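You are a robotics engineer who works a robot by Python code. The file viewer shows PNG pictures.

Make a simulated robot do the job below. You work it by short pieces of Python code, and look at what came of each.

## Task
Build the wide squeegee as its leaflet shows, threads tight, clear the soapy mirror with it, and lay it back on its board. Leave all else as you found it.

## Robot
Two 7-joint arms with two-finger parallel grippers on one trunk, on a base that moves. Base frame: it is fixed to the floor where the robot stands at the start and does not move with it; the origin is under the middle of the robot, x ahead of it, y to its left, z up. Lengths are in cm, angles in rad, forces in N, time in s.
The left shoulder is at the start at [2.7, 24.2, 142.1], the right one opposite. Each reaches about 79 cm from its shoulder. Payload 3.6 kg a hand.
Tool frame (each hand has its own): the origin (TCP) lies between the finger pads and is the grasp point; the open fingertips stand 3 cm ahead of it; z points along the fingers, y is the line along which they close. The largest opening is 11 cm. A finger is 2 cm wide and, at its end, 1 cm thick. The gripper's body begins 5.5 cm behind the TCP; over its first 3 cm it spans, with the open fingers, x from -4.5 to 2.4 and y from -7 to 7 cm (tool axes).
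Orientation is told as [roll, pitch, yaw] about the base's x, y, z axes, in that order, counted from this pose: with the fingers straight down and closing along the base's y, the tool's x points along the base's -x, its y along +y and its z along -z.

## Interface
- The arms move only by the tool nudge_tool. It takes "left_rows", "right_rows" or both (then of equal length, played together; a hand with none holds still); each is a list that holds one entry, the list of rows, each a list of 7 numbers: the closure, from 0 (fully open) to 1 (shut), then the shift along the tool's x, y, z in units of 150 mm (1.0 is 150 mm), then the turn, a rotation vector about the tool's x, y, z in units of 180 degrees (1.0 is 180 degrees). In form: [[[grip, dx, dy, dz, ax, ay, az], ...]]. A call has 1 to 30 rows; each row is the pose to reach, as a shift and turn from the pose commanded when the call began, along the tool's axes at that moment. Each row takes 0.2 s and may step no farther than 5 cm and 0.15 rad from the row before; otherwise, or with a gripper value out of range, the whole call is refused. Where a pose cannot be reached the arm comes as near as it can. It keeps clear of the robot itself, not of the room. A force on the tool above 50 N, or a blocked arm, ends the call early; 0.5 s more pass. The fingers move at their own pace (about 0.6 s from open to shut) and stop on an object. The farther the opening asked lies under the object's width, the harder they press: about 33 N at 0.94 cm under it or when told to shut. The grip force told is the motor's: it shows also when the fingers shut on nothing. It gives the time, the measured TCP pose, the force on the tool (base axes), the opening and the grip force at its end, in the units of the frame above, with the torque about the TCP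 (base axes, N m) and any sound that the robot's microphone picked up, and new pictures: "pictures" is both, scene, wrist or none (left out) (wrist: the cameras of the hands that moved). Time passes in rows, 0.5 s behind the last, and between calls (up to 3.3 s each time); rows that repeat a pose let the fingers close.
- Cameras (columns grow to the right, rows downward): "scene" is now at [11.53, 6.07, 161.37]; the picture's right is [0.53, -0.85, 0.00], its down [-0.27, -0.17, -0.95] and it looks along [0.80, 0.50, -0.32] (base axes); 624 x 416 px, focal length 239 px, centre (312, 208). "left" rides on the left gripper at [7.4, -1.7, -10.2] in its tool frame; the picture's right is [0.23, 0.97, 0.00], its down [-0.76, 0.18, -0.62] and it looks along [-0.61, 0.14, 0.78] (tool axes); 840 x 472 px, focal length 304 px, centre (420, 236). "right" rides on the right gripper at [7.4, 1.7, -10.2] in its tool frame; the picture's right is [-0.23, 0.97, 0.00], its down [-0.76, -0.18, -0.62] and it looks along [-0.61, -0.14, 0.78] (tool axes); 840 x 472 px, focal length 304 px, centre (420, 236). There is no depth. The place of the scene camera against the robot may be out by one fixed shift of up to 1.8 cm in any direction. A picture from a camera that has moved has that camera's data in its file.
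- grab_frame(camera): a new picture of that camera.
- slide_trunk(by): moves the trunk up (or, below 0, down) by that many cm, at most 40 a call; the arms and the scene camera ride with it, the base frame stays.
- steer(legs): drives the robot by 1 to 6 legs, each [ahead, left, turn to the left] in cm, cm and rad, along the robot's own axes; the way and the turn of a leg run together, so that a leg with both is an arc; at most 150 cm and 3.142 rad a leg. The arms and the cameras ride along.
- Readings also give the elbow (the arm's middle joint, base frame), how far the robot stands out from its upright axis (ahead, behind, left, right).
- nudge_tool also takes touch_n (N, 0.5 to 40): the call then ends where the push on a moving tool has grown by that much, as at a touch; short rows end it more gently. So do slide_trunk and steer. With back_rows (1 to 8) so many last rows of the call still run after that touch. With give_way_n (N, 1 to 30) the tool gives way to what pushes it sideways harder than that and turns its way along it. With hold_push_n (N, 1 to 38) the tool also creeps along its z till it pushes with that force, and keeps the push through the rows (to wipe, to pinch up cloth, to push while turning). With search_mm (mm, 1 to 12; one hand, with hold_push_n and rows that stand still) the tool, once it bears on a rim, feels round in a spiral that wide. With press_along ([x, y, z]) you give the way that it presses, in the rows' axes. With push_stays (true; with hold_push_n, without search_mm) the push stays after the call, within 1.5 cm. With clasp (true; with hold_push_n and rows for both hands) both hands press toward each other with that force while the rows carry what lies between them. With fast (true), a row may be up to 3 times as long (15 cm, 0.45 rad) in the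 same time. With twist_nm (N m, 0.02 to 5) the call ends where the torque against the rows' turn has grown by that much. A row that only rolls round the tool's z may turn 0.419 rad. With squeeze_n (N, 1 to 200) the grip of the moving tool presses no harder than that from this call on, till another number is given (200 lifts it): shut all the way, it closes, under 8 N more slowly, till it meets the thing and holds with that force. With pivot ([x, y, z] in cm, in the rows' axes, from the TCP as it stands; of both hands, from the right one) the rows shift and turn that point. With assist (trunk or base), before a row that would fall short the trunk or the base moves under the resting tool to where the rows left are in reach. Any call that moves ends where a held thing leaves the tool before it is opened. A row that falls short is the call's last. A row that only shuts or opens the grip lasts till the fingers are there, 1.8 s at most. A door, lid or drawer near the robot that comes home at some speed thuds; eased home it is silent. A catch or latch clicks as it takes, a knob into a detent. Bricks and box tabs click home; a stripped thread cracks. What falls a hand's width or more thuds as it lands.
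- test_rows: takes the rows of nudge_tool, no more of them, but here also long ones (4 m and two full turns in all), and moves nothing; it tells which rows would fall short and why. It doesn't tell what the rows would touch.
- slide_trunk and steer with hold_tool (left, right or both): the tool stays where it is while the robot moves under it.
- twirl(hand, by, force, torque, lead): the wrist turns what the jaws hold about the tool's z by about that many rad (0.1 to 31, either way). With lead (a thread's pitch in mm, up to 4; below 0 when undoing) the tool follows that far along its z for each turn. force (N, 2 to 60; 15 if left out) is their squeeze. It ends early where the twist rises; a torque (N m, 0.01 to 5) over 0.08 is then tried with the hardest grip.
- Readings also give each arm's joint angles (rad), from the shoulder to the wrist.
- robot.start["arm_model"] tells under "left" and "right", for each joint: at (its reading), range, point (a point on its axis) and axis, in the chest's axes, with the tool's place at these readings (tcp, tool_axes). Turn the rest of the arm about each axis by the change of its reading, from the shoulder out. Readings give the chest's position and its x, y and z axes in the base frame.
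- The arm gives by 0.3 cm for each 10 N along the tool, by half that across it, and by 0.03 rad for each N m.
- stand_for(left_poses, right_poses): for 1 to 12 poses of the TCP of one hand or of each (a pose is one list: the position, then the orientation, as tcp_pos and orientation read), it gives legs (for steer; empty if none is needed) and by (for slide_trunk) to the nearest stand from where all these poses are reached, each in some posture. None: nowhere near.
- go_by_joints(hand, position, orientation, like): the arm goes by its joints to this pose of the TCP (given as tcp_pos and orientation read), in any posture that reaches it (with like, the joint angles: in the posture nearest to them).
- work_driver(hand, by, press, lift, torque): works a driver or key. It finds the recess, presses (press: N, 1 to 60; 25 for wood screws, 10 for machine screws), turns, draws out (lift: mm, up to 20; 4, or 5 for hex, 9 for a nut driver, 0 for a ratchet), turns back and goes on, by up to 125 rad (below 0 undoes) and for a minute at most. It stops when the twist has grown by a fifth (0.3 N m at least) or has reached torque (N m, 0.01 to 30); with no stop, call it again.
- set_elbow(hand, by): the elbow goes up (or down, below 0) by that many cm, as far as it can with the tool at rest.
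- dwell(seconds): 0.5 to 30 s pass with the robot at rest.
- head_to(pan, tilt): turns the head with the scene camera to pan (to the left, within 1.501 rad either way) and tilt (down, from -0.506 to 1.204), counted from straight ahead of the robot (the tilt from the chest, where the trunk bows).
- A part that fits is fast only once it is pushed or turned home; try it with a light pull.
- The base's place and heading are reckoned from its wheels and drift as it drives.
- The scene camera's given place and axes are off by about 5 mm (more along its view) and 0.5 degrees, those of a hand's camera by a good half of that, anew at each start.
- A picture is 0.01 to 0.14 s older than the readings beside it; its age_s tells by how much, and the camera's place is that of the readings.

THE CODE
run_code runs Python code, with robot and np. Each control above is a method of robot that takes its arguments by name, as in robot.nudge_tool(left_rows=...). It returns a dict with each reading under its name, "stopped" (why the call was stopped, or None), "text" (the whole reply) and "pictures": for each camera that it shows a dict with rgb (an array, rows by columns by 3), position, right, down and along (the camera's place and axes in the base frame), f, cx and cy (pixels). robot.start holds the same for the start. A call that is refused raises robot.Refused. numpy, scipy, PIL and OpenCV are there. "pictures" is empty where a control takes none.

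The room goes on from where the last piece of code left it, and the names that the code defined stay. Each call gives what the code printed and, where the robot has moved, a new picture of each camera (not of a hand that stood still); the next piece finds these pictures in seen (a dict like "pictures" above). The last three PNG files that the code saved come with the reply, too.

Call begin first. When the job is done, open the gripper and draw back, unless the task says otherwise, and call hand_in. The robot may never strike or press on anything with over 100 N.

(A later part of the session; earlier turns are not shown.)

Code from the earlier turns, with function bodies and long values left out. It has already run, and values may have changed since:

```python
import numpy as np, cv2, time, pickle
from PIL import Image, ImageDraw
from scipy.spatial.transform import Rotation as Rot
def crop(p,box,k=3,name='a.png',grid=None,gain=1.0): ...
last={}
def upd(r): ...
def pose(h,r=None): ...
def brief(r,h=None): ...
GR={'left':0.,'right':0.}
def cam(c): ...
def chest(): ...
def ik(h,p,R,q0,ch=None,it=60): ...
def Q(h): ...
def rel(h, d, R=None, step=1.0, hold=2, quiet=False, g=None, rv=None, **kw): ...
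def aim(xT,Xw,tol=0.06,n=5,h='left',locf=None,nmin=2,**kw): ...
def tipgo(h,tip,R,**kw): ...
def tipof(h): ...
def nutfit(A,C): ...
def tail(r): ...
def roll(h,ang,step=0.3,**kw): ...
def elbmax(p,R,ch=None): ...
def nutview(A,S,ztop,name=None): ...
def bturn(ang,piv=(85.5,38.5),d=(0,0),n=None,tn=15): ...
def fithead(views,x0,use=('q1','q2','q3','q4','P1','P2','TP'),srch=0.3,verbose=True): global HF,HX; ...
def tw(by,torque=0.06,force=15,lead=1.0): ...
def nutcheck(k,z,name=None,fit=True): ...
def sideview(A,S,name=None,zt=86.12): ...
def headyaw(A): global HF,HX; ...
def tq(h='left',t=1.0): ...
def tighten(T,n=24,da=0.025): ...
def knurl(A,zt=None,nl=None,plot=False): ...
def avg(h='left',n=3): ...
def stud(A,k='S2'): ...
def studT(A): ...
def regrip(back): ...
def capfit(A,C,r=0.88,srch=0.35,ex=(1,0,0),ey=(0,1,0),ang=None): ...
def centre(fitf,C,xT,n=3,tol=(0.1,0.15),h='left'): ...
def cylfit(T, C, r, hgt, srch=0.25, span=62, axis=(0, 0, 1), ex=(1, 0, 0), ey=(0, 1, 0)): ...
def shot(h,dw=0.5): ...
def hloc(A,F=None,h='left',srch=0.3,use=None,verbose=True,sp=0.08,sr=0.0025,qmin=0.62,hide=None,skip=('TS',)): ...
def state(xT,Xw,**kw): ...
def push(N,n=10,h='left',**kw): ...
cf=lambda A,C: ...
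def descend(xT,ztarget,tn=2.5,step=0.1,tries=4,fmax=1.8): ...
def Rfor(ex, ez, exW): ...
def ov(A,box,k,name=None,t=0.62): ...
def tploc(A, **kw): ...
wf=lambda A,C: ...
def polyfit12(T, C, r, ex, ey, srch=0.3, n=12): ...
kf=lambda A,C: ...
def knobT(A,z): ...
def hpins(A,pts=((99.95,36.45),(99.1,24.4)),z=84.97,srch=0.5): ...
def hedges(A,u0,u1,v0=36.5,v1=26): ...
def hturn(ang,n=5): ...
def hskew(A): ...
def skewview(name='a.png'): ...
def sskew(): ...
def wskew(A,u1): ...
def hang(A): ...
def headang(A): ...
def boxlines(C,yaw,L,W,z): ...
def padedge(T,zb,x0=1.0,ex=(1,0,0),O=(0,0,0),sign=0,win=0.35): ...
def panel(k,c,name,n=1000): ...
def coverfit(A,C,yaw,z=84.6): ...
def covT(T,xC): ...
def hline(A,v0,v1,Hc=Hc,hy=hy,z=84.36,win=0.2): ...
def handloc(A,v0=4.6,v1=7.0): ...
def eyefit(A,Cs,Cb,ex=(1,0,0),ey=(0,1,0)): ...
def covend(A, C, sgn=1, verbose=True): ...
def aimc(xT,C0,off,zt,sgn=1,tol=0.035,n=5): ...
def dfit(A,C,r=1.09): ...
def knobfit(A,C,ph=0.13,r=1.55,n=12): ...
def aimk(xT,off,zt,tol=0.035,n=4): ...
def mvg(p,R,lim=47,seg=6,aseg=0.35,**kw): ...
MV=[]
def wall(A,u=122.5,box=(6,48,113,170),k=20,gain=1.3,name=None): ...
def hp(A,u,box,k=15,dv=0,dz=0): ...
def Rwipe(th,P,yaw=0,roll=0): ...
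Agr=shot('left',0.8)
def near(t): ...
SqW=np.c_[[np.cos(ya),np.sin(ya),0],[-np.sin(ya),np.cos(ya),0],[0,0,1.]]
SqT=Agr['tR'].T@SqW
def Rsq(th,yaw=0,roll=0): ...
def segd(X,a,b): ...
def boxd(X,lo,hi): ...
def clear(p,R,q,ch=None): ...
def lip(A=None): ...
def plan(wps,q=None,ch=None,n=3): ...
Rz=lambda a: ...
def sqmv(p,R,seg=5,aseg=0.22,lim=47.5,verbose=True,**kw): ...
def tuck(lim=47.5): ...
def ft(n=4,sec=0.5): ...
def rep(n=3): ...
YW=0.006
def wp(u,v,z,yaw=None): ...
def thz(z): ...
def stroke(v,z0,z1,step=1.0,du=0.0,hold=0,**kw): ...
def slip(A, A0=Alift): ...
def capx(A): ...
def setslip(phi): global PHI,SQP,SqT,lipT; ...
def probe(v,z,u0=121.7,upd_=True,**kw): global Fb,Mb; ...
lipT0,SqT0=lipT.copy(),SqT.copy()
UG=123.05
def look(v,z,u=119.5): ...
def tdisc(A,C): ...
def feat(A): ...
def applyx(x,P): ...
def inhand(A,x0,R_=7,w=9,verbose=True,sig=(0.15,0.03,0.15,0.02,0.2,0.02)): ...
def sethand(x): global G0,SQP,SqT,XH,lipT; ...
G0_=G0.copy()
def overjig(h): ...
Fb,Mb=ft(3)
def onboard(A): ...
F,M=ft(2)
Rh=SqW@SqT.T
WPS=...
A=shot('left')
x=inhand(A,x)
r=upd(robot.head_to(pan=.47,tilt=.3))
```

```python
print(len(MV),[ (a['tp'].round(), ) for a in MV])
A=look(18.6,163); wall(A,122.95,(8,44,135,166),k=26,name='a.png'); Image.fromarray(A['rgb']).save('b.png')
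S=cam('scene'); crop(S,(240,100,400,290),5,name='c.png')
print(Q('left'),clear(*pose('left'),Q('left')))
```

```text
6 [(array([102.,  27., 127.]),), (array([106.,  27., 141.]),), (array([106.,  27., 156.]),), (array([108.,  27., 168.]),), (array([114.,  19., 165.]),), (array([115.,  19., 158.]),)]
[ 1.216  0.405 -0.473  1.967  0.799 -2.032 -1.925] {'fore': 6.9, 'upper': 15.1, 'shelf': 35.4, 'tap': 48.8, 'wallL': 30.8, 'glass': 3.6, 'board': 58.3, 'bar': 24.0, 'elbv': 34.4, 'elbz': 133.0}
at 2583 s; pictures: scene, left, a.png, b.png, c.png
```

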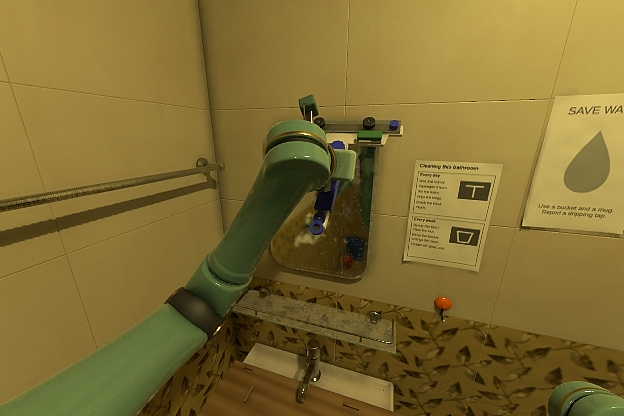

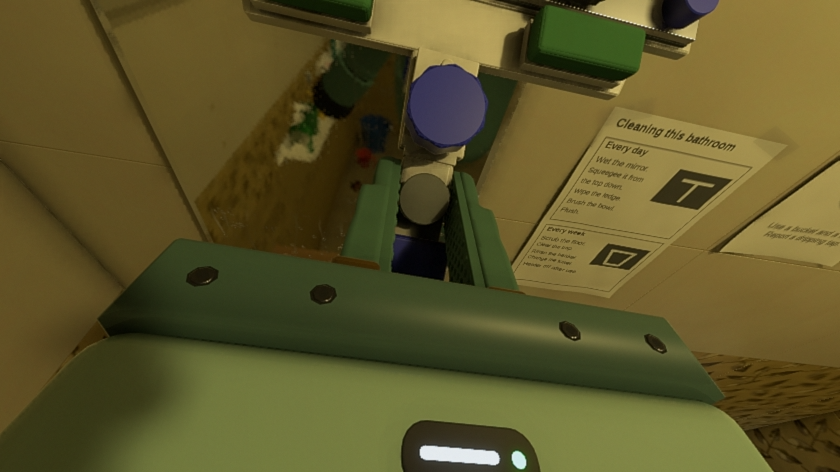

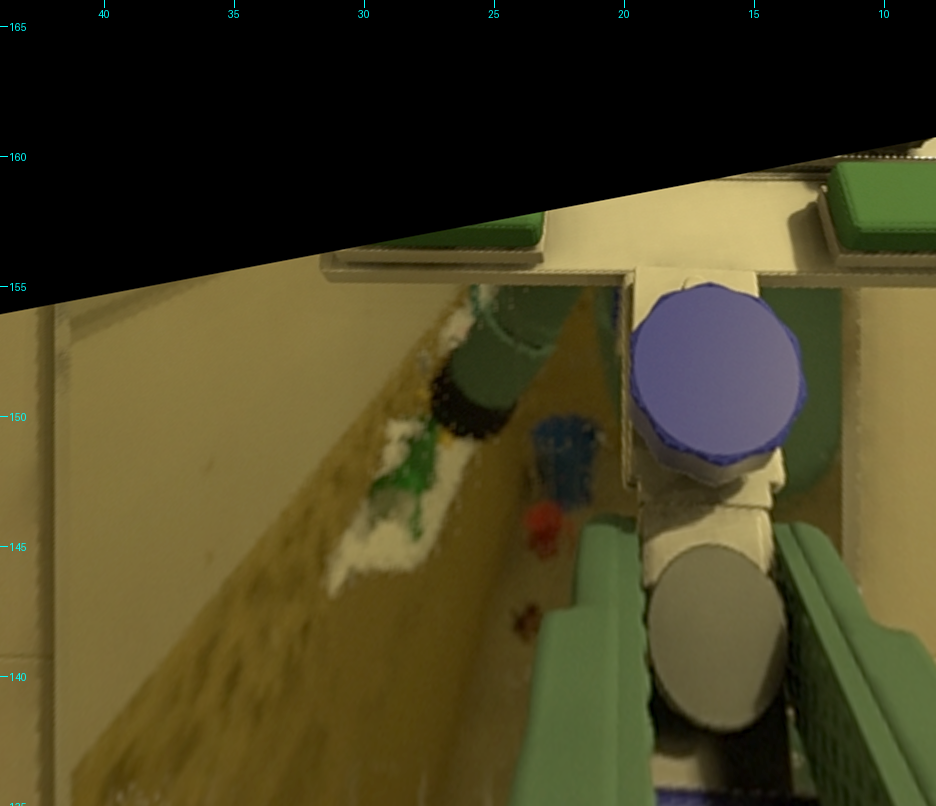

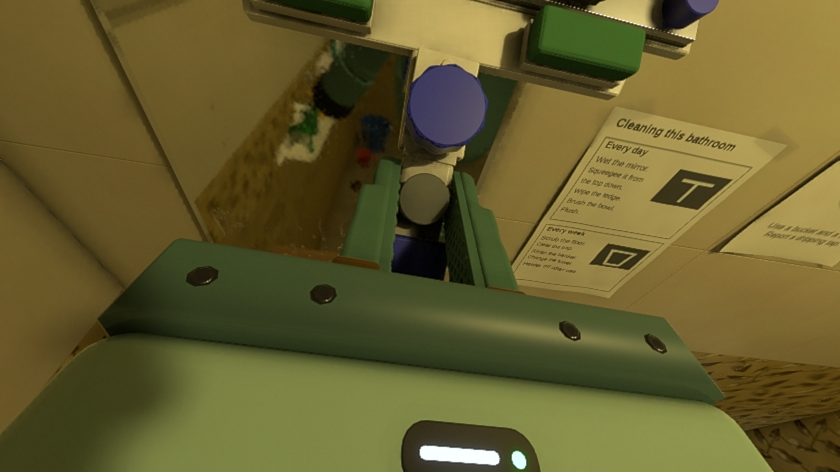

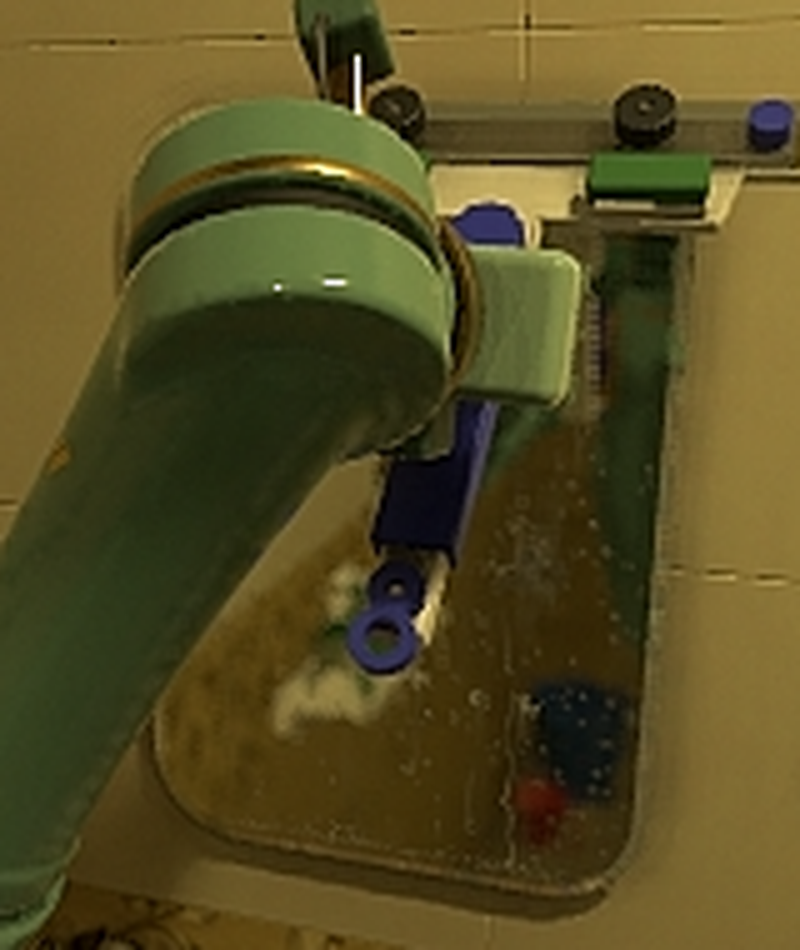

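```python
open('h33.py','w').write('''
def adj(du=0,dyaw=0,dz=0,hold=2):
    # shift the lip by du/dz and yaw about the middle of the span that bears
    p,R=pose('left'); L=lip(); vc=(min(41.1,L[1]+11.95)+max(11.55,L[1]-11.95))/2; C=np.array([L[0],vc,L[2]])
    rv=np.array([0,0,dyaw]); d=np.cross(rv,p-C)+[du,0,dz]
    return rel('left',d,rv=rv,step=0.25,hold=hold,quiet=True)
def state(n=2,tag=''):
    F,M=ft(n); dF,dM=F-Fb,M-Mb; p,R=pose('left'); a=R@SqT[:,0]; L=lip()
    vc=(min(41.1,L[1]+11.95)+max(11.55,L[1]-11.95))/2; N=-dF[0]; 
    rv=(dM[2]*100-(L-p)[0]*dF[1])/max(N,0.5)
    print(tag,'lip',L.round(2),'yaw',round(float(np.arctan2(a[0],-a[1])),4),'dF',dF.round(2),'dM',dM.round(3),'r_v',round(float(rv),1),'want',round(float(vc-p[1]),1))
    return dF,dM,vc-p[1]
''')
exec(open('h33.py').read())
print(YW,UG)
dF=probe(18.6,162.0,upd_=False)
```

```text
0.006 123.05
t=2589.5 stop=stopped in row 16 (left hand): the force on the tool changed by as much as was asked; the commanded pose now lies on the row's line, as far along as the tool got
  left: p=[110.88  18.75 152.86] o=[-0.304  1.413  2.83 ] F=[-0.6 -0.7 -3.3] M=[0.02 0.19 0.01] w=2.28 ff=32.2 el=[ 84.  35. 133.]
lip [123.28  18.57 161.97] yaw 0.007 dF [-0.27 -0.06  0.02] dM [-0.029 -0.058  0.035] r_v 14.0
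t=2591.7 stop=stopped in row 3 (left hand): the force on the tool changed by as much as was asked; the commanded pose now lies on the row's line, as far along as the tool got
  left: p=[110.89  18.7  152.82] o=[-0.311  1.413  2.824] F=[-0.9 -0.7 -2.8] M=[-0.01  0.14  0.  ] w=2.28 ff=33.0 el=[ 84.  35. 133.]
lip [123.28  18.53 161.98] yaw 0.0069 dF [-2.23  0.18 -1.03] dM [-0.029 -0.085  0.04 ] r_v 0.8
at 2593 s; pictures: scene, left
```

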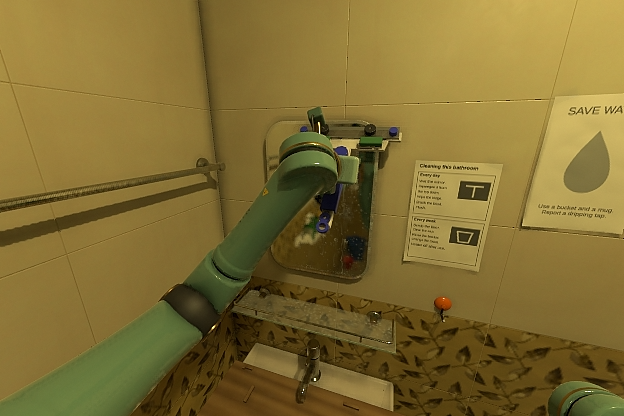

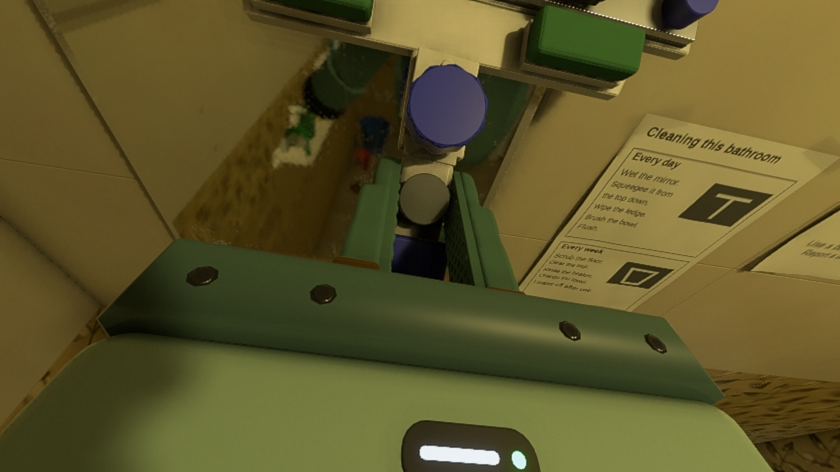

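```python
state(3,'a')
adj(du=0.1,dz=0.9); state(3,'top')
z=lip()[2]
stroke(18.6,162.9,159.9,step=0.5,du=0.05); state(3)
stroke(18.6,159.9,154.9,step=0.7,du=0.0); state(3)
```

```text
a lip [123.28  18.52 162.  ] yaw 0.0049 dF [-2.42  0.09 -1.43] dM [-0.01  -0.082  0.017] r_v 0.2 want 2.3
top lip [123.23  18.46 163.01] yaw 0.0059 dF [-1.73  0.02 -0.51] dM [-0.024 -0.119  0.003] r_v 0.0 want 2.3
t=2598.5 stop=None
  left: p=[110.91  18.58 150.91] o=[-0.321  1.426  2.813] F=[-2.6 -0.2 -1.5] M=[-0.04 -0.24 -0.04] w=2.28 ff=32.8 el=[ 83.  36. 132.]
  lip [123.19  18.4  160.18]
 lip [123.18  18.39 160.15] yaw 0.0037 dF [-2.77  0.09  1.53] dM [-0.069 -0.434 -0.03 ] r_v -1.5 want 2.4
t=2602.1 stop=None
  left: p=[110.81  18.69 146.02] o=[-0.313  1.429  2.814] F=[-3.5  0.3 -2. ] M=[-0.08 -0.3  -0.2 ] w=2.28 ff=32.2 el=[ 82.  38. 129.]
  lip [123.06  18.44 155.32]
 lip [123.07  18.48 155.27] yaw 0.0009 dF [-3.2   0.13  1.36] dM [-0.109 -0.465 -0.157] r_v -5.4 want 2.3
at 2604 s; pictures: scene, left
```

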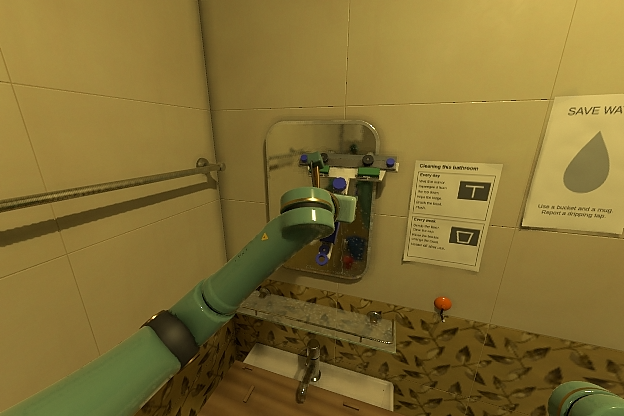

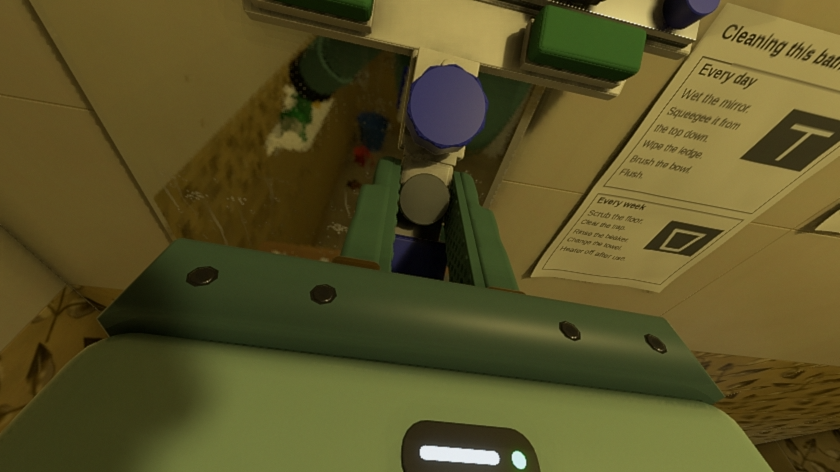

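```python
open('h34.py','w').write('''
WL=[]
def seg(v,z0,z1,du=0.0,dyaw=0.0,step=0.7,prof=None,**kw):
    p0,R0_=wp(123,v,z0); n=max(2,int(np.ceil(abs(z1-z0)/step))); rows=[]; vc=(min(41.1,v+11.95)+max(11.55,v-11.95))/2
    for i in range(1,n+1):
        f=min(1,i/2); z=z0+(z1-z0)*i/n; a,b=(du*f,dyaw*f) if prof is None else prof(z)
        p,R=wp(123+a,v,z); C=np.array([123+a,vc,z]); Y=Rz(b); p=C+Y@(p-C); R=Y@R
        rows.append([GR['left']]+[float(x) for x in R0_.T@(p-p0)/15]+[float(x) for x in Rot.from_matrix(R0_.T@R).as_rotvec()/np.pi])
    r=upd(robot.nudge_tool(left_rows=[rows],**kw))
    if r['stopped'] or r.get('heard'): brief(r,'left')
    return r
def gravM():
    p,R=pose('left'); return np.cross(R@COM,[0,0,-3.3])/100
def state(n=2,tag=''):
    F,M=ft(n); dF,dM=F-Fb,M-Mb-(gravM()-GM0); p,R=pose('left'); a=R@SqT[:,0]; L=lip()
    vc=(min(41.1,L[1]+11.95)+max(11.55,L[1]-11.95))/2; N=-dF[0]
    rv=dM[2]*100/max(N,0.5); yw=float(np.arctan2(a[0],-a[1]))
    print(tag,'lip',L.round(2),'yaw',round(yw,4),'dF',dF.round(1),'dM',dM.round(2),'r_v',round(float(rv),1),'want',round(float(vc-p[1]),1),'w',last['left_gripper_width'])
    WL.append((L,yw,dF,dM)); return dF,dM,vc-p[1]
def corr(dF,dM,want,MT=0.5):
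    Nn=0.5*(-dF[0])+0.5*(-dM[1])/0.155
    du=float(np.clip(0.5*(MT+dM[1])+0.01,-0.1,0.2)); dy=float(np.clip(0.035*(dM[2]-max(Nn,0.5)*want/100),-0.007,0.007))
    return du,dy
def wipe(v,z0,z1,sg=3.0,MT=0.5,st=None):
    st=st or state(2); z=z0
    while z>z1+0.05:
        du,dy=corr(*st,MT=MT); zn=max(z1,z-sg)
        r=seg(v,z,zn,du,dy); z=zn
        if r['stopped'] or r.get('heard'): return None
        st=state(2,f'du{du:+.2f} dy{dy:+.4f}')
        if -st[0][0]>7 or abs(st[1][1])>0.9: print('HIGH'); return None
        c=clear(*pose('left'),Q('left'))
        if min(c['fore'],c['upper'],c['shelf'],c['bar'])<1.2 or c['elbv']>54: print(c); return None
    return st
''')
exec(open('h34.py').read())
COM=G0_+SqT0@np.array([0,5.2,0.5]); print(COM, np.cross(Agr['tR']@COM,[0,0,-3.3])/100)
GM0=gravM(); print(GM0,Mb)
adj(dyaw=-0.006); st=state(2)
st=wipe(18.6,155.0,140.0,st=st)
```

```text
[ 4.225 -0.13   5.16 ] [-0.212  0.002  0.   ]
[0.003 0.188 0.   ] [ 0.027  0.193 -0.02 ]
 lip [123.17  18.49 155.06] yaw -0.0019 dF [-3.   0.2  1.5] dM [-0.04 -0.43 -0.08] r_v -2.6 want 2.3 w 2.28
du+0.04 dy-0.0051 lip [123.21  18.43 151.92] yaw -0.0083 dF [-2.9  0.1  1.1] dM [-0.02 -0.39  0.02] r_v 0.7 want 2.2 w 2.28
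du+0.06 dy-0.0014 lip [123.29  18.35 149.09] yaw -0.0072 dF [-3.2  0.1  1.4] dM [-0.05 -0.46  0.04] r_v 1.1 want 2.2 w 2.28
du+0.03 dy-0.0012 lip [123.34  18.4  146.  ] yaw -0.012 dF [-2.2 -0.   0.7] dM [-0.05 -0.31 -0.01] r_v -0.2 want 2.2 w 2.28
du+0.11 dy-0.0018 lip [123.32  18.5  143.15] yaw -0.0102 dF [-3.6 -0.1  1.2] dM [-0.03 -0.53  0.01] r_v 0.3 want 2.1 w 2.28
du-0.01 dy-0.0023 lip [123.42  18.47 139.99] yaw -0.0112 dF [-2.8  0.1  1.2] dM [ 0.02 -0.38  0.19] r_v 7.1 want 2.1 w 2.28
at 2617 s; pictures: scene, left
```

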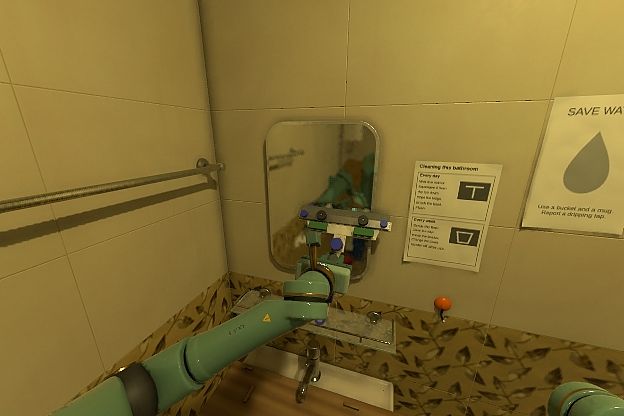

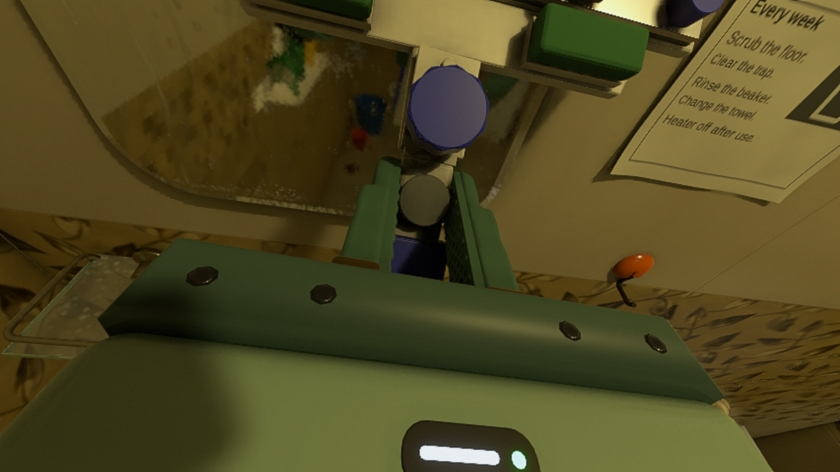

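```python
for z in (126,122,120,119,118.5):
    p,R=wp(123.05,18.6,z); q,e=ik('left',p,R,Q('left'),None); print(z,p.round(1),(p+R@[-1,0,3]).round(1),round(e,3),clear(p,R,q))
st=wipe(18.6,140.0,125.0,st=st)
```

```text
126 [110.2  18.7 117.5] [113.   18.8 115.9] 0.0 {'fore': 10.8, 'upper': 29.7, 'shelf': 5.2, 'tap': 15.6, 'wallL': 30.7, 'glass': -0.2, 'board': 22.2, 'bar': 33.5, 'elbv': 40.2, 'elbz': 118.9}
122 [109.9  18.7 114. ] [112.6  18.8 112.3] 0.0 {'fore': 10.8, 'upper': 30.3, 'shelf': 3.0, 'tap': 13.9, 'wallL': 30.7, 'glass': -0.2, 'board': 19.1, 'bar': 36.4, 'elbv': 39.9, 'elbz': 118.2}
120 [109.7  18.7 112.3] [112.4  18.8 110.6] 0.0 {'fore': 10.8, 'upper': 30.6, 'shelf': 1.9, 'tap': 13.0, 'wallL': 30.7, 'glass': -0.2, 'board': 17.5, 'bar': 37.9, 'elbv': 39.6, 'elbz': 117.9}
119 [109.7  18.7 111.4] [112.3  18.8 109.7] 0.0 {'fore': 10.8, 'upper': 30.8, 'shelf': 1.3, 'tap': 12.5, 'wallL': 30.7, 'glass': -0.2, 'board': 16.7, 'bar': 38.7, 'elbv': 39.5, 'elbz': 117.7}
118.5 [109.6  18.7 111. ] [112.2  18.8 109.2] 0.0 {'fore': 10.8, 'upper': 30.9, 'shelf': 0.9, 'tap': 12.3, 'wallL': 30.7, 'glass': -0.2, 'board': 16.3, 'bar': 39.1, 'elbv': 39.4, 'elbz': 117.6}
du+0.07 dy+0.0049 lip [123.4   18.42 137.12] yaw -0.0132 dF [-3.4 -0.1  2.1] dM [-0.01 -0.57  0.02] r_v 0.6 want 2.1 w 2.28
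du-0.03 dy-0.0020 lip [123.61  18.55 134.05] yaw -0.012 dF [-2.6  0.1  0.7] dM [ 0.02 -0.35  0.07] r_v 2.7 want 2.1 w 2.28
du+0.08 dy+0.0007 lip [123.57  18.33 131.08] yaw -0.0149 dF [-2.7  0.3  0.9] dM [-0.04 -0.36  0.02] r_v 0.9 want 2.2 w 2.28
du+0.08 dy-0.0010 lip [123.66  18.43 127.98] yaw -0.0142 dF [-3.2  0.1  1.4] dM [-0.05 -0.43 -0.08] r_v -2.5 want 2.1 w 2.28
du+0.04 dy-0.0050 lip [123.7   18.42 124.99] yaw -0.015 dF [-2.5  0.1  0.6] dM [-0.01 -0.32  0.01] r_v 0.4 want 2.1 w 2.28
at 2629 s; pictures: scene, left
```

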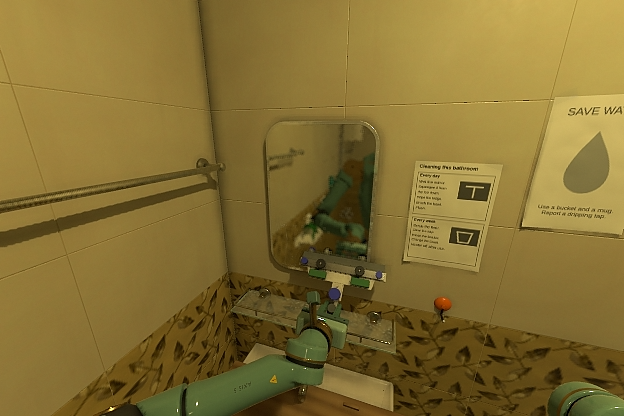

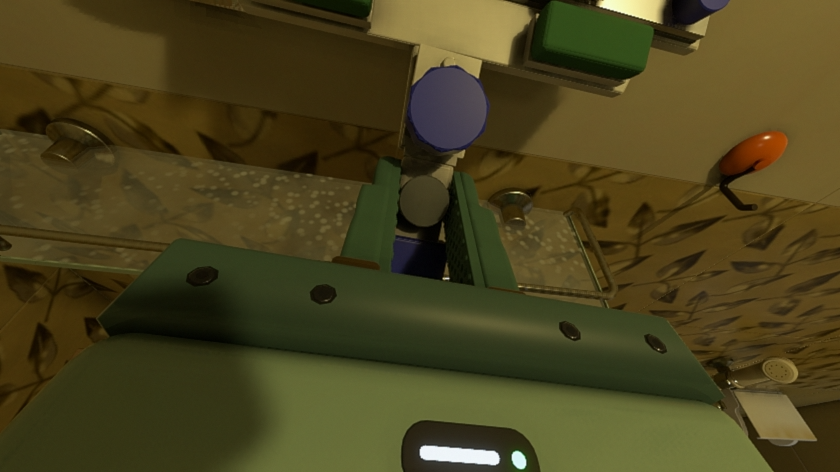

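```python
A=shot('left'); x=inhand(A,x); x=inhand(A,x); sethand(x); print(lip(),clear(*pose('left'),Q('left')))
p,R=pose('left'); hd=R@SqT[:,1]; print('theta',np.degrees(np.arctan2(hd[0],hd[2])))
S=cam('scene'); crop(S,(240,100,420,370),4,name='c.png')
```

```text
inhand [ 0.116  0.023 -0.235  0.007  0.064 -0.009] n 16 inl 11
   inhand [ 0.117  0.022 -0.244  0.007  0.064 -0.009] n 16 inl 11
[123.128  18.45  125.562] {'fore': 11.4, 'upper': 31.0, 'shelf': 3.8, 'tap': 13.7, 'wallL': 30.8, 'glass': -0.2, 'board': 20.7, 'bar': 34.0, 'elbv': 40.4, 'elbz': 119.1}
theta 42.74568389238121
at 2630 s; pictures: scene, c.png
```

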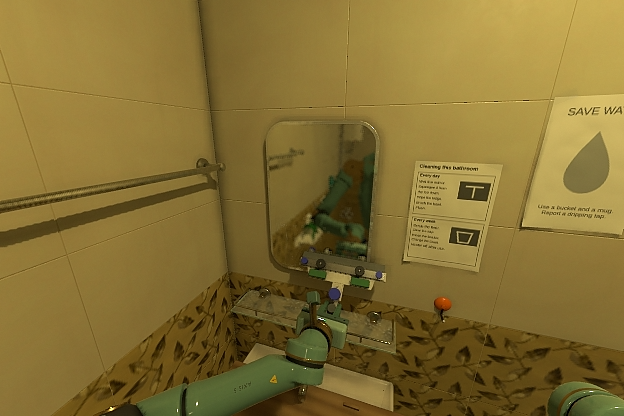

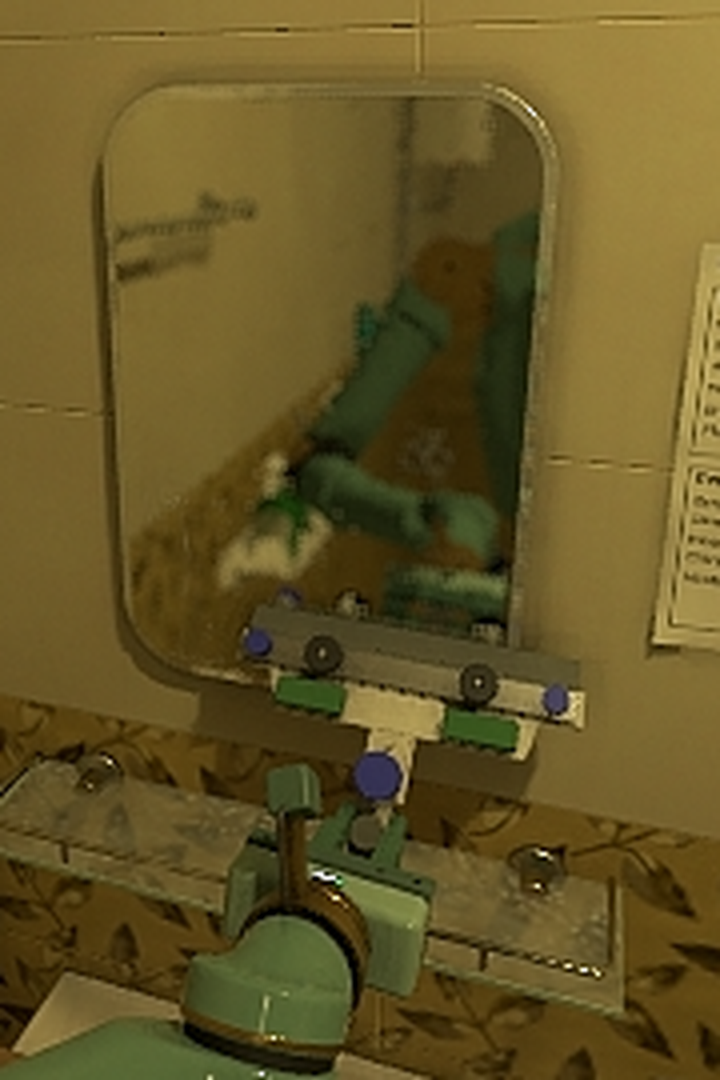

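```python
def theta():
    p,R=pose('left'); hd=R@SqT[:,1]; return float(np.arctan2(hd[0],hd[2]))
def pitch(dth):
    p,R=pose('left'); L=lip(); rv=np.array([0,dth,0]); d=L+Rot.from_rotvec(rv).as_matrix()@(p-L)-p
    n=max(2,int(abs(dth)/0.015)); dd=R.T@d; rr=R.T@rv
    rows=[[GR['left']]+[float(a) for a in dd*(i+1)/n/15]+[float(a) for a in rr*(i+1)/n/np.pi] for i in range(n)]
    return upd(robot.nudge_tool(left_rows=[rows]))
z=lip()[2]; pitch(thz(z)-theta()); print(np.degrees(theta()),lip())
st=state(1)
z=lip()[2]
du,dy=corr(*st,MT=0.46); seg(18.6,z,122.0,du,dy); st=state(1)
print(clear(*pose('left'),Q('left')))
du,dy=corr(*st,MT=0.42); r=seg(18.6,lip()[2],118.9,du,dy,step=0.5); st=state(1)
print(clear(*pose('left'),Q('left')),np.degrees(theta()))
r=rel('left',(-2.5,0,0.3),step=0.6,hold=1)
```

```text
46.42911567485303 [123.104  18.425 125.305]
 lip [123.11  18.43 125.31] yaw 0.0 dF [-4.2 -0.5 -1.4] dM [ 0.01 -0.16  0.06] r_v 1.4 want 2.1 w 2.28
 lip [123.26  18.6  122.34] yaw -0.0001 dF [-3.7  0.4  0.8] dM [-0.03 -0.43  0.04] r_v 1.1 want 2.1 w 2.28
{'fore': 11.4, 'upper': 30.3, 'shelf': 3.2, 'tap': 13.8, 'wallL': 30.7, 'glass': -0.3, 'board': 19.3, 'bar': 36.0, 'elbv': 40.5, 'elbz': 119.0}
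 lip [123.38  18.54 118.7 ] yaw 0.001 dF [-3.1 -0.6 -0.3] dM [ 0.03 -0.22  0.26] r_v 8.3 want 2.1 w 2.28
{'fore': 11.4, 'upper': 31.0, 'shelf': 1.0, 'tap': 12.2, 'wallL': 30.7, 'glass': -0.4, 'board': 16.5, 'bar': 38.8, 'elbv': 40.1, 'elbz': 118.5} 50.06282393028001
t=2636.9 stop=None
  left: p=[107.67  19.14 111.57] o=[-0.121  1.235  2.982] F=[ 0.2  0.3 -3.9] M=[0.02 0.16 0.01] w=2.28 ff=32.6 el=[ 71.  41. 118.]
at 2637 s; pictures: scene, left
```

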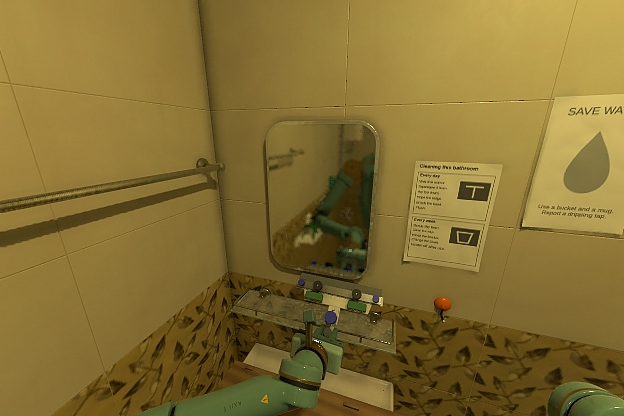

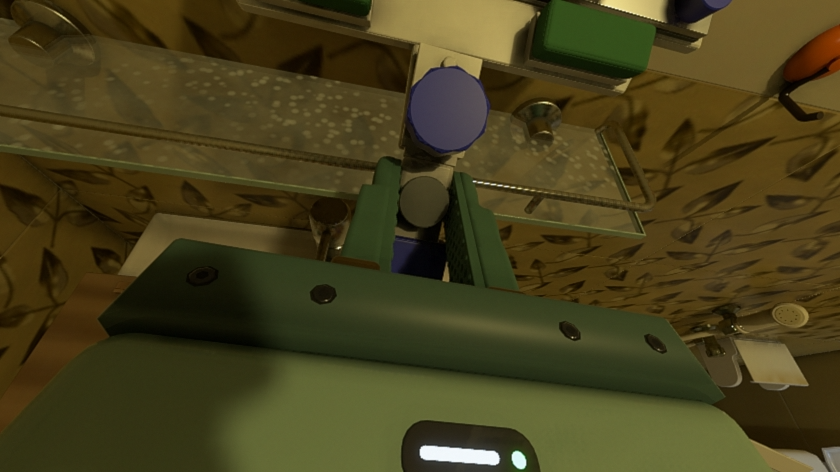

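```python
A=shot('left'); x=inhand(A,x); sethand(x)
sqmv(*wp(119.5,20,128),seg=5,verbose=False)
A1=look(12,139); A2=look(12,153); 
a=wall(A1,122.95,(8,44,116,138),k=24); b=wall(A2,122.95,(8,44,126,150),k=24)
im=Image.new('RGB',(a.width,a.height+b.height)); im.paste(b,(0,0)); im.paste(a,(0,b.height)); im.save('a.png')
x=inhand(A2,x)
```

```text
inhand [ 0.095  0.01  -0.135  0.008  0.086 -0.006] n 17 inl 10
   inhand [ 0.099  0.005 -0.167  0.011  0.085 -0.008] n 16 inl 9
at 2647 s; pictures: scene, left, a.png
```

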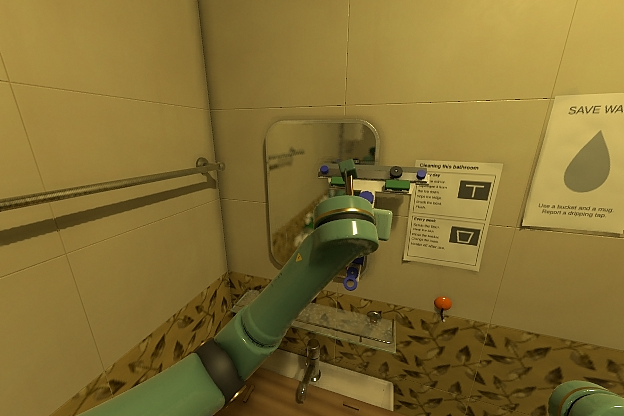

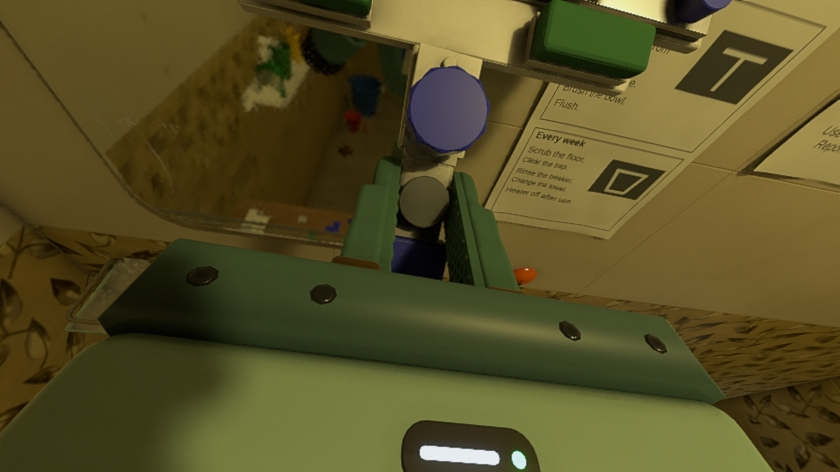

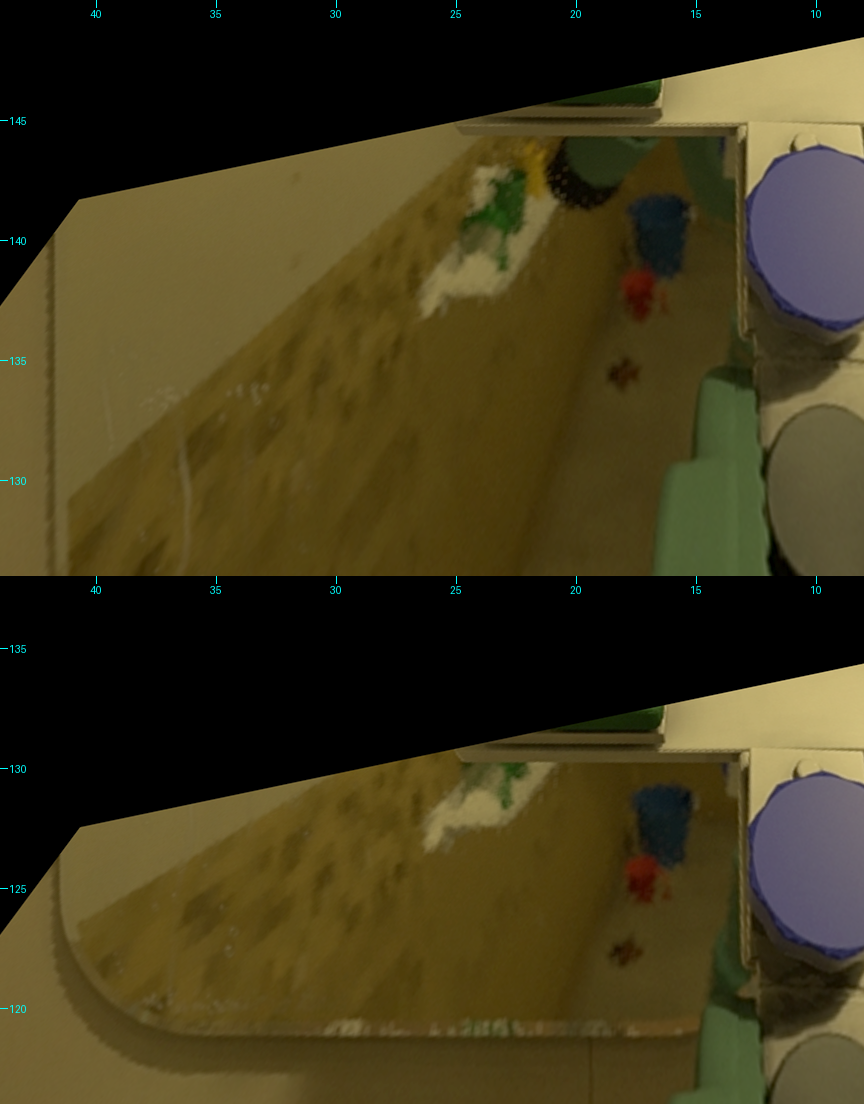

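```python
sethand(x); YW=0.0
sqmv(*wp(119.5,26,160),seg=8,verbose=False)
dF=probe(34.0,162.0,upd_=False); GM0=gravM()
print(clear(*pose('left'),Q('left')),Q('left'))
```

```text
t=2657.6 stop=stopped in row 15 (left hand): the force on the tool changed by as much as was asked; the commanded pose now lies on the row's line, as far along as the tool got
  left: p=[110.73  34.37 153.08] o=[-0.136  1.344  2.964] F=[-0.   0.2 -3.9] M=[0.04 0.13 0.02] w=2.28 ff=32.7 el=[ 81.  42. 131.]
lip [123.07  34.02 162.03] yaw -0.0042 dF [-0.61 -0.02 -0.1 ] dM [-0.01  -0.055 -0.015] r_v -2.1
{'fore': 9.0, 'upper': 16.9, 'shelf': 33.0, 'tap': 46.9, 'wallL': 15.3, 'glass': -0.2, 'board': 57.2, 'bar': 9.5, 'elbv': 41.6, 'elbz': 131.4} [ 1.087  0.609 -0.098  1.817  0.991 -1.772 -2.363]
at 2659 s; pictures: scene, left
```

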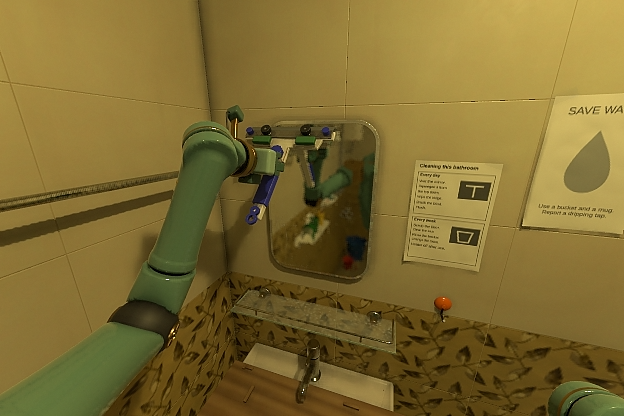

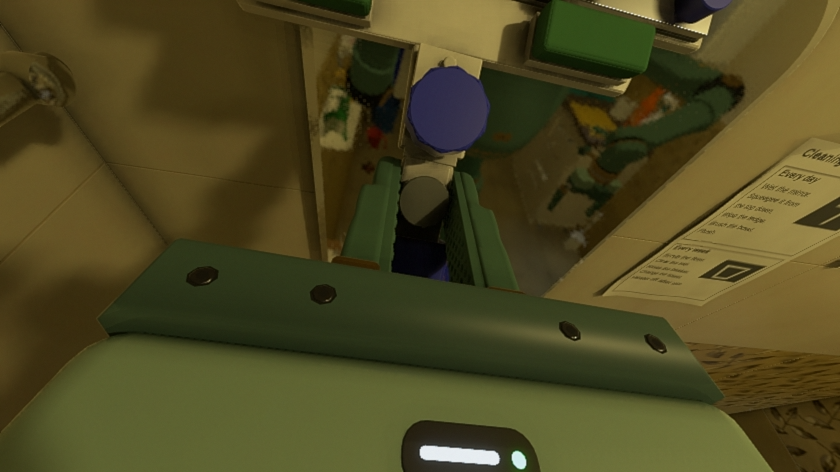

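```python
def wipe(v,z0,z1,sg=3.5,MT=0.45,st=None,n=1):
    st=st or state(n); z=z0
    while z>z1+0.05:
        du,dy=corr(*st,MT=MT); zn=max(z1,z-sg)
        r=seg(v,z,zn,du,dy); z=zn
        if r['stopped'] or r.get('heard'): return None
        st=state(n,f'du{du:+.2f} dy{dy:+.4f}')
        if -st[0][0]>7 or abs(st[1][1])>0.9: print('HIGH'); return None
        c=clear(*pose('left'),Q('left'))
        if min(c['fore'],c['upper'],c['shelf'],c['bar'])<1.2 or c['elbv']>53: print(c); return None
    return st
adj(du=0.22,dz=0.8,hold=1); st=state(1,'top')
seg(34,162.8,161.3,0.04,0,step=0.4); st=state(1)
st=wipe(34,161.3,126.3,st=st)
A=shot('left',0.5); x=inhand(A,x+[0,0,0,0,0.03,0]); x=inhand(A,x); sethand(x); print(lip(),np.degrees(theta()),clear(*pose('left'),Q('left')))
```

```text
top lip [123.26  33.91 162.87] yaw -0.003 dF [-1.6  0.4 -0.3] dM [ 0.   -0.16  0.04] r_v 2.5 want -2.7 w 2.28
 lip [123.06  33.91 161.47] yaw -0.004 dF [-1.9  0.6  1. ] dM [ 0.01 -0.28  0.03] r_v 1.6 want -2.7 w 2.28
du+0.09 dy+0.0028 lip [123.21  33.91 158.22] yaw 0.0007 dF [-3.   0.3  1.7] dM [ 0.07 -0.43  0.07] r_v 2.4 want -2.7 w 2.28
du+0.02 dy+0.0051 lip [123.27  33.83 154.38] yaw 0.0012 dF [-2.8  0.6  0.6] dM [-0.02 -0.32  0.1 ] r_v 3.5 want -2.6 w 2.28
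du+0.07 dy+0.0057 lip [123.4   33.95 150.97] yaw 0.0071 dF [-2.8 -0.   1.3] dM [ 0.05 -0.38 -0.08] r_v -2.8 want -2.6 w 2.28
du+0.04 dy-0.0004 lip [123.29  33.99 147.51] yaw 0.0043 dF [-2.3  0.3  0.5] dM [-0.02 -0.32 -0.14] r_v -6.0 want -2.6 w 2.28
du+0.07 dy-0.0029 lip [123.47  34.01 143.87] yaw 0.0083 dF [-2.2  0.6  0.5] dM [-0.02 -0.16 -0.13] r_v -5.8 want -2.6 w 2.28
du+0.15 dy-0.0031 lip [123.71  34.02 140.45] yaw 0.0082 dF [-1.7 -0.   0.2] dM [ 0.04 -0.25 -0.02] r_v -1.2 want -2.6 w 2.28
du+0.11 dy+0.0008 lip [123.67  34.02 136.95] yaw 0.0082 dF [-1.9  0.4  0.7] dM [ 0.05 -0.31 -0.01] r_v -0.5 want -2.6 w 2.28
du+0.08 dy+0.0014 lip [123.85  33.93 133.42] yaw 0.0082 dF [-2.3  0.4  0.9] dM [ 0.01 -0.25 -0.04] r_v -1.8 want -2.6 w 2.28
du+0.11 dy+0.0003 lip [123.75  33.93 129.96] yaw 0.0044 dF [-2.7  0.3  1.3] dM [-0.03 -0.42  0.  ] r_v 0.0 want -2.6 w 2.28
du+0.03 dy+0.0024 lip [123.9   33.9  126.44] yaw 0.0063 dF [-2.3 -0.1  1. ] dM [ 0.05 -0.3  -0.01] r_v -0.4 want -2.5 w 2.28
   inhand [ 0.112 -0.003 -0.157  0.003  0.154 -0.006] n 14 inl 8
   inhand [ 0.114 -0.007 -0.158  0.003  0.155 -0.006] n 13 inl 8
[123.243  33.833 127.154] 41.01842354676695 {'fore': 12.4, 'upper': 31.2, 'shelf': 4.2, 'tap': 14.2, 'wallL': 15.5, 'glass': -0.3, 'board': 21.7, 'bar': 24.7, 'elbv': 41.3, 'elbz': 115.5}
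at 2681 s; pictures: scene, left
```

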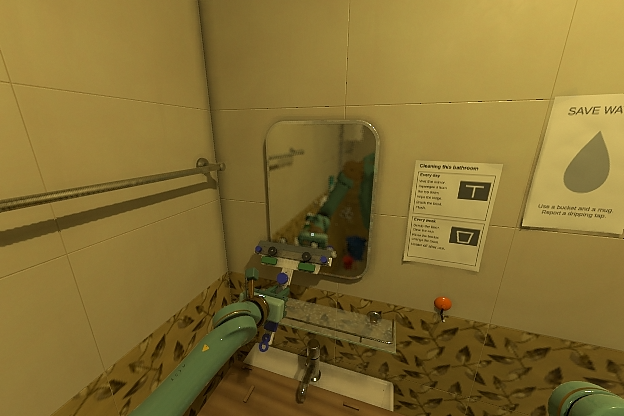

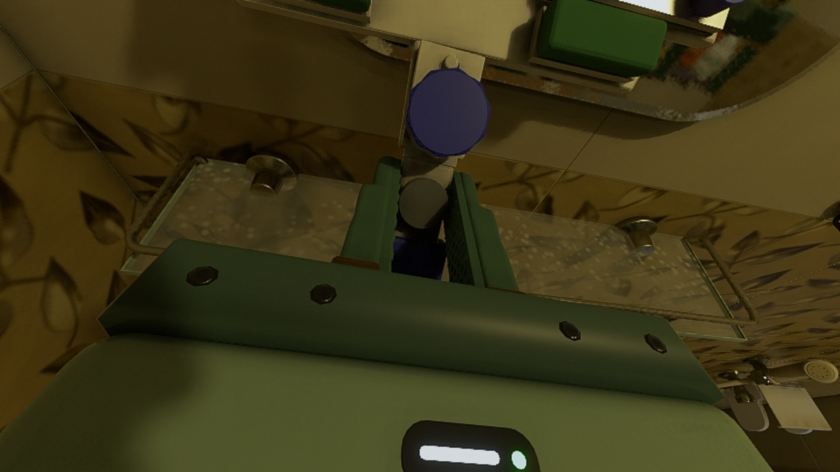

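```python
z=lip()[2]; pitch(thz(z)-theta()+0.015); print(np.degrees(theta()),lip())
z=lip()[2]
r=seg(34,z,124.0,0.06,0,step=0.6); st=state(1)
du,dy=corr(*st,MT=0.42); r=seg(34,lip()[2],121.5,du,dy,step=0.6); st=state(1)
print(clear(*pose('left'),Q('left')))
du,dy=corr(*st,MT=0.42); r=seg(34,lip()[2],118.9,du,dy,step=0.5); st=state(1)
print(clear(*pose('left'),Q('left')),np.degrees(theta()))
r=rel('left',(-2.5,0,0.3),step=0.6,hold=1)
A=shot('left',0.5); x=inhand(A,x+[0,0,0,0,0.015,0]); x=inhand(A,x); sethand(x)
```

```text
46.29589474036077 [123.222  33.838 127.08 ]
 lip [123.27  33.77 123.93] yaw -0.0044 dF [-5.4  1.1 -2.6] dM [-0.06 -0.06  0.  ] r_v 0.0 want -2.6 w 2.28
 lip [123.51  33.64 121.67] yaw -0.0029 dF [-2.7 -0.1  0.9] dM [ 0.   -0.36 -0.03] r_v -1.1 want -2.5 w 2.28
{'fore': 12.4, 'upper': 29.7, 'shelf': 2.9, 'tap': 14.2, 'wallL': 15.6, 'glass': -0.6, 'board': 19.3, 'bar': 29.4, 'elbv': 41.8, 'elbz': 115.5}
 lip [123.5   33.76 118.65] yaw 0.0014 dF [-1.8  0.2 -0.4] dM [ 0.02 -0.02  0.02] r_v 1.1 want -2.5 w 2.28
{'fore': 12.5, 'upper': 30.2, 'shelf': 1.2, 'tap': 12.7, 'wallL': 15.5, 'glass': -0.6, 'board': 17.0, 'bar': 32.2, 'elbv': 41.2, 'elbz': 115.2} 51.26129684076672
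t=2690.5 stop=None
  left: p=[107.45  33.98 112.13] o=[-0.038  1.131  3.074] F=[-0.1 -0.8 -3. ] M=[ 0.01  0.21 -0.04] w=2.28 ff=32.4 el=[ 63.  42. 115.]
   inhand [ 0.115 -0.005 -0.195  0.     0.171 -0.007] n 15 inl 9
   inhand [ 0.113 -0.002 -0.201 -0.     0.169 -0.008] n 15 inl 9
at 2691 s; pictures: scene, left
```

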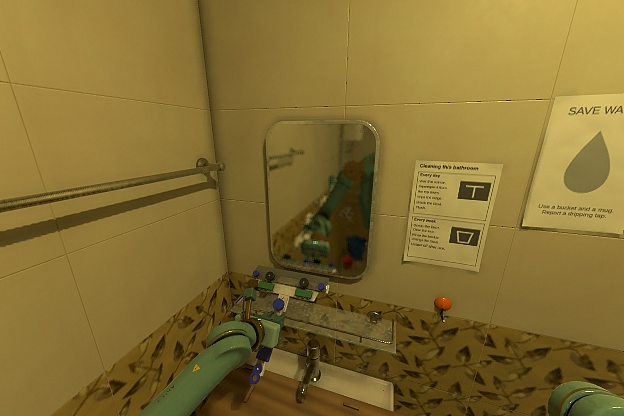

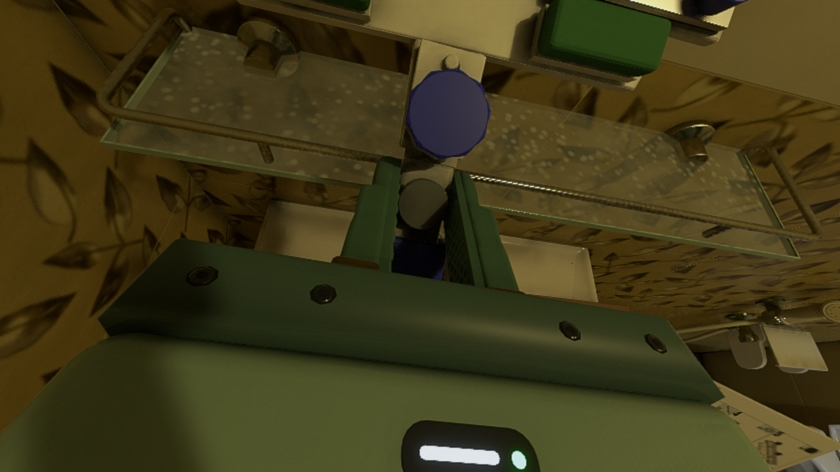

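```python
sqmv(*wp(119.5,34,128),seg=5,verbose=False)
LK=[]
for v,z in [(40,138),(40,150),(40,162)]:
    LK.append(look(v,z,u=119)); print(clear(*pose('left'),Q('left')))
ims=[wall(LK[2],122.95,(8,44,140,160),k=22),wall(LK[1],122.95,(8,44,128,148),k=22),wall(LK[0],122.95,(8,44,116,136),k=22)]
im=Image.new('RGB',(ims[0].width,sum(i.height for i in ims))); y=0
for i in ims: im.paste(i,(0,y)); y+=i.height
im.save('a.png')
ims=[wall(MV[3],122.95,(8,44,146,166),k=22),wall(MV[2],122.95,(8,44,134,154),k=22),wall(MV[1],122.95,(8,44,116,140),k=22)]
im=Image.new('RGB',(ims[0].width,sum(i.height for i in ims))); y=0
for i in ims: im.paste(i,(0,y)); y+=i.height
im.save('b.png')
```

```text
{'fore': 12.6, 'upper': 26.2, 'shelf': 15.4, 'tap': 27.9, 'wallL': 9.5, 'glass': 4.1, 'board': 33.1, 'bar': 12.5, 'elbv': 48.5, 'elbz': 120.3}
   elbow [ 68.  50. 123.] -> [ 69.  46. 120.] 
HALT None [106.6  40.2 141.3] [ 0.599  0.745  0.159  2.026  1.049 -1.625 -2.414] {'fore': 11.2, 'upper': 19.1, 'shelf': 24.1, 'tap': 38.1, 'wallL': 9.3, 'glass': 4.1, 'board': 45.2, 'bar': 1.7, 'elbv': 46.7, 'elbz': 123.8}
{'fore': 11.3, 'upper': 19.2, 'shelf': 24.0, 'tap': 38.0, 'wallL': 9.3, 'glass': 4.1, 'board': 45.2, 'bar': 1.7, 'elbv': 46.7, 'elbz': 123.8}
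HALT None [106.8  40.2 147.3] [ 0.826  0.801  0.063  1.962  1.168 -1.773 -2.33 ] {'fore': 10.2, 'upper': 17.1, 'shelf': 29.1, 'tap': 43.5, 'wallL': 9.3, 'glass': 3.9, 'board': 51.3, 'bar': 1.4, 'elbv': 47.3, 'elbz': 128.3}
{'fore': 10.2, 'upper': 17.1, 'shelf': 29.0, 'tap': 43.4, 'wallL': 9.3, 'glass': 4.0, 'board': 51.2, 'bar': 1.4, 'elbv': 47.3, 'elbz': 128.3}
at 2703 s; pictures: scene, left, a.png, b.png
```

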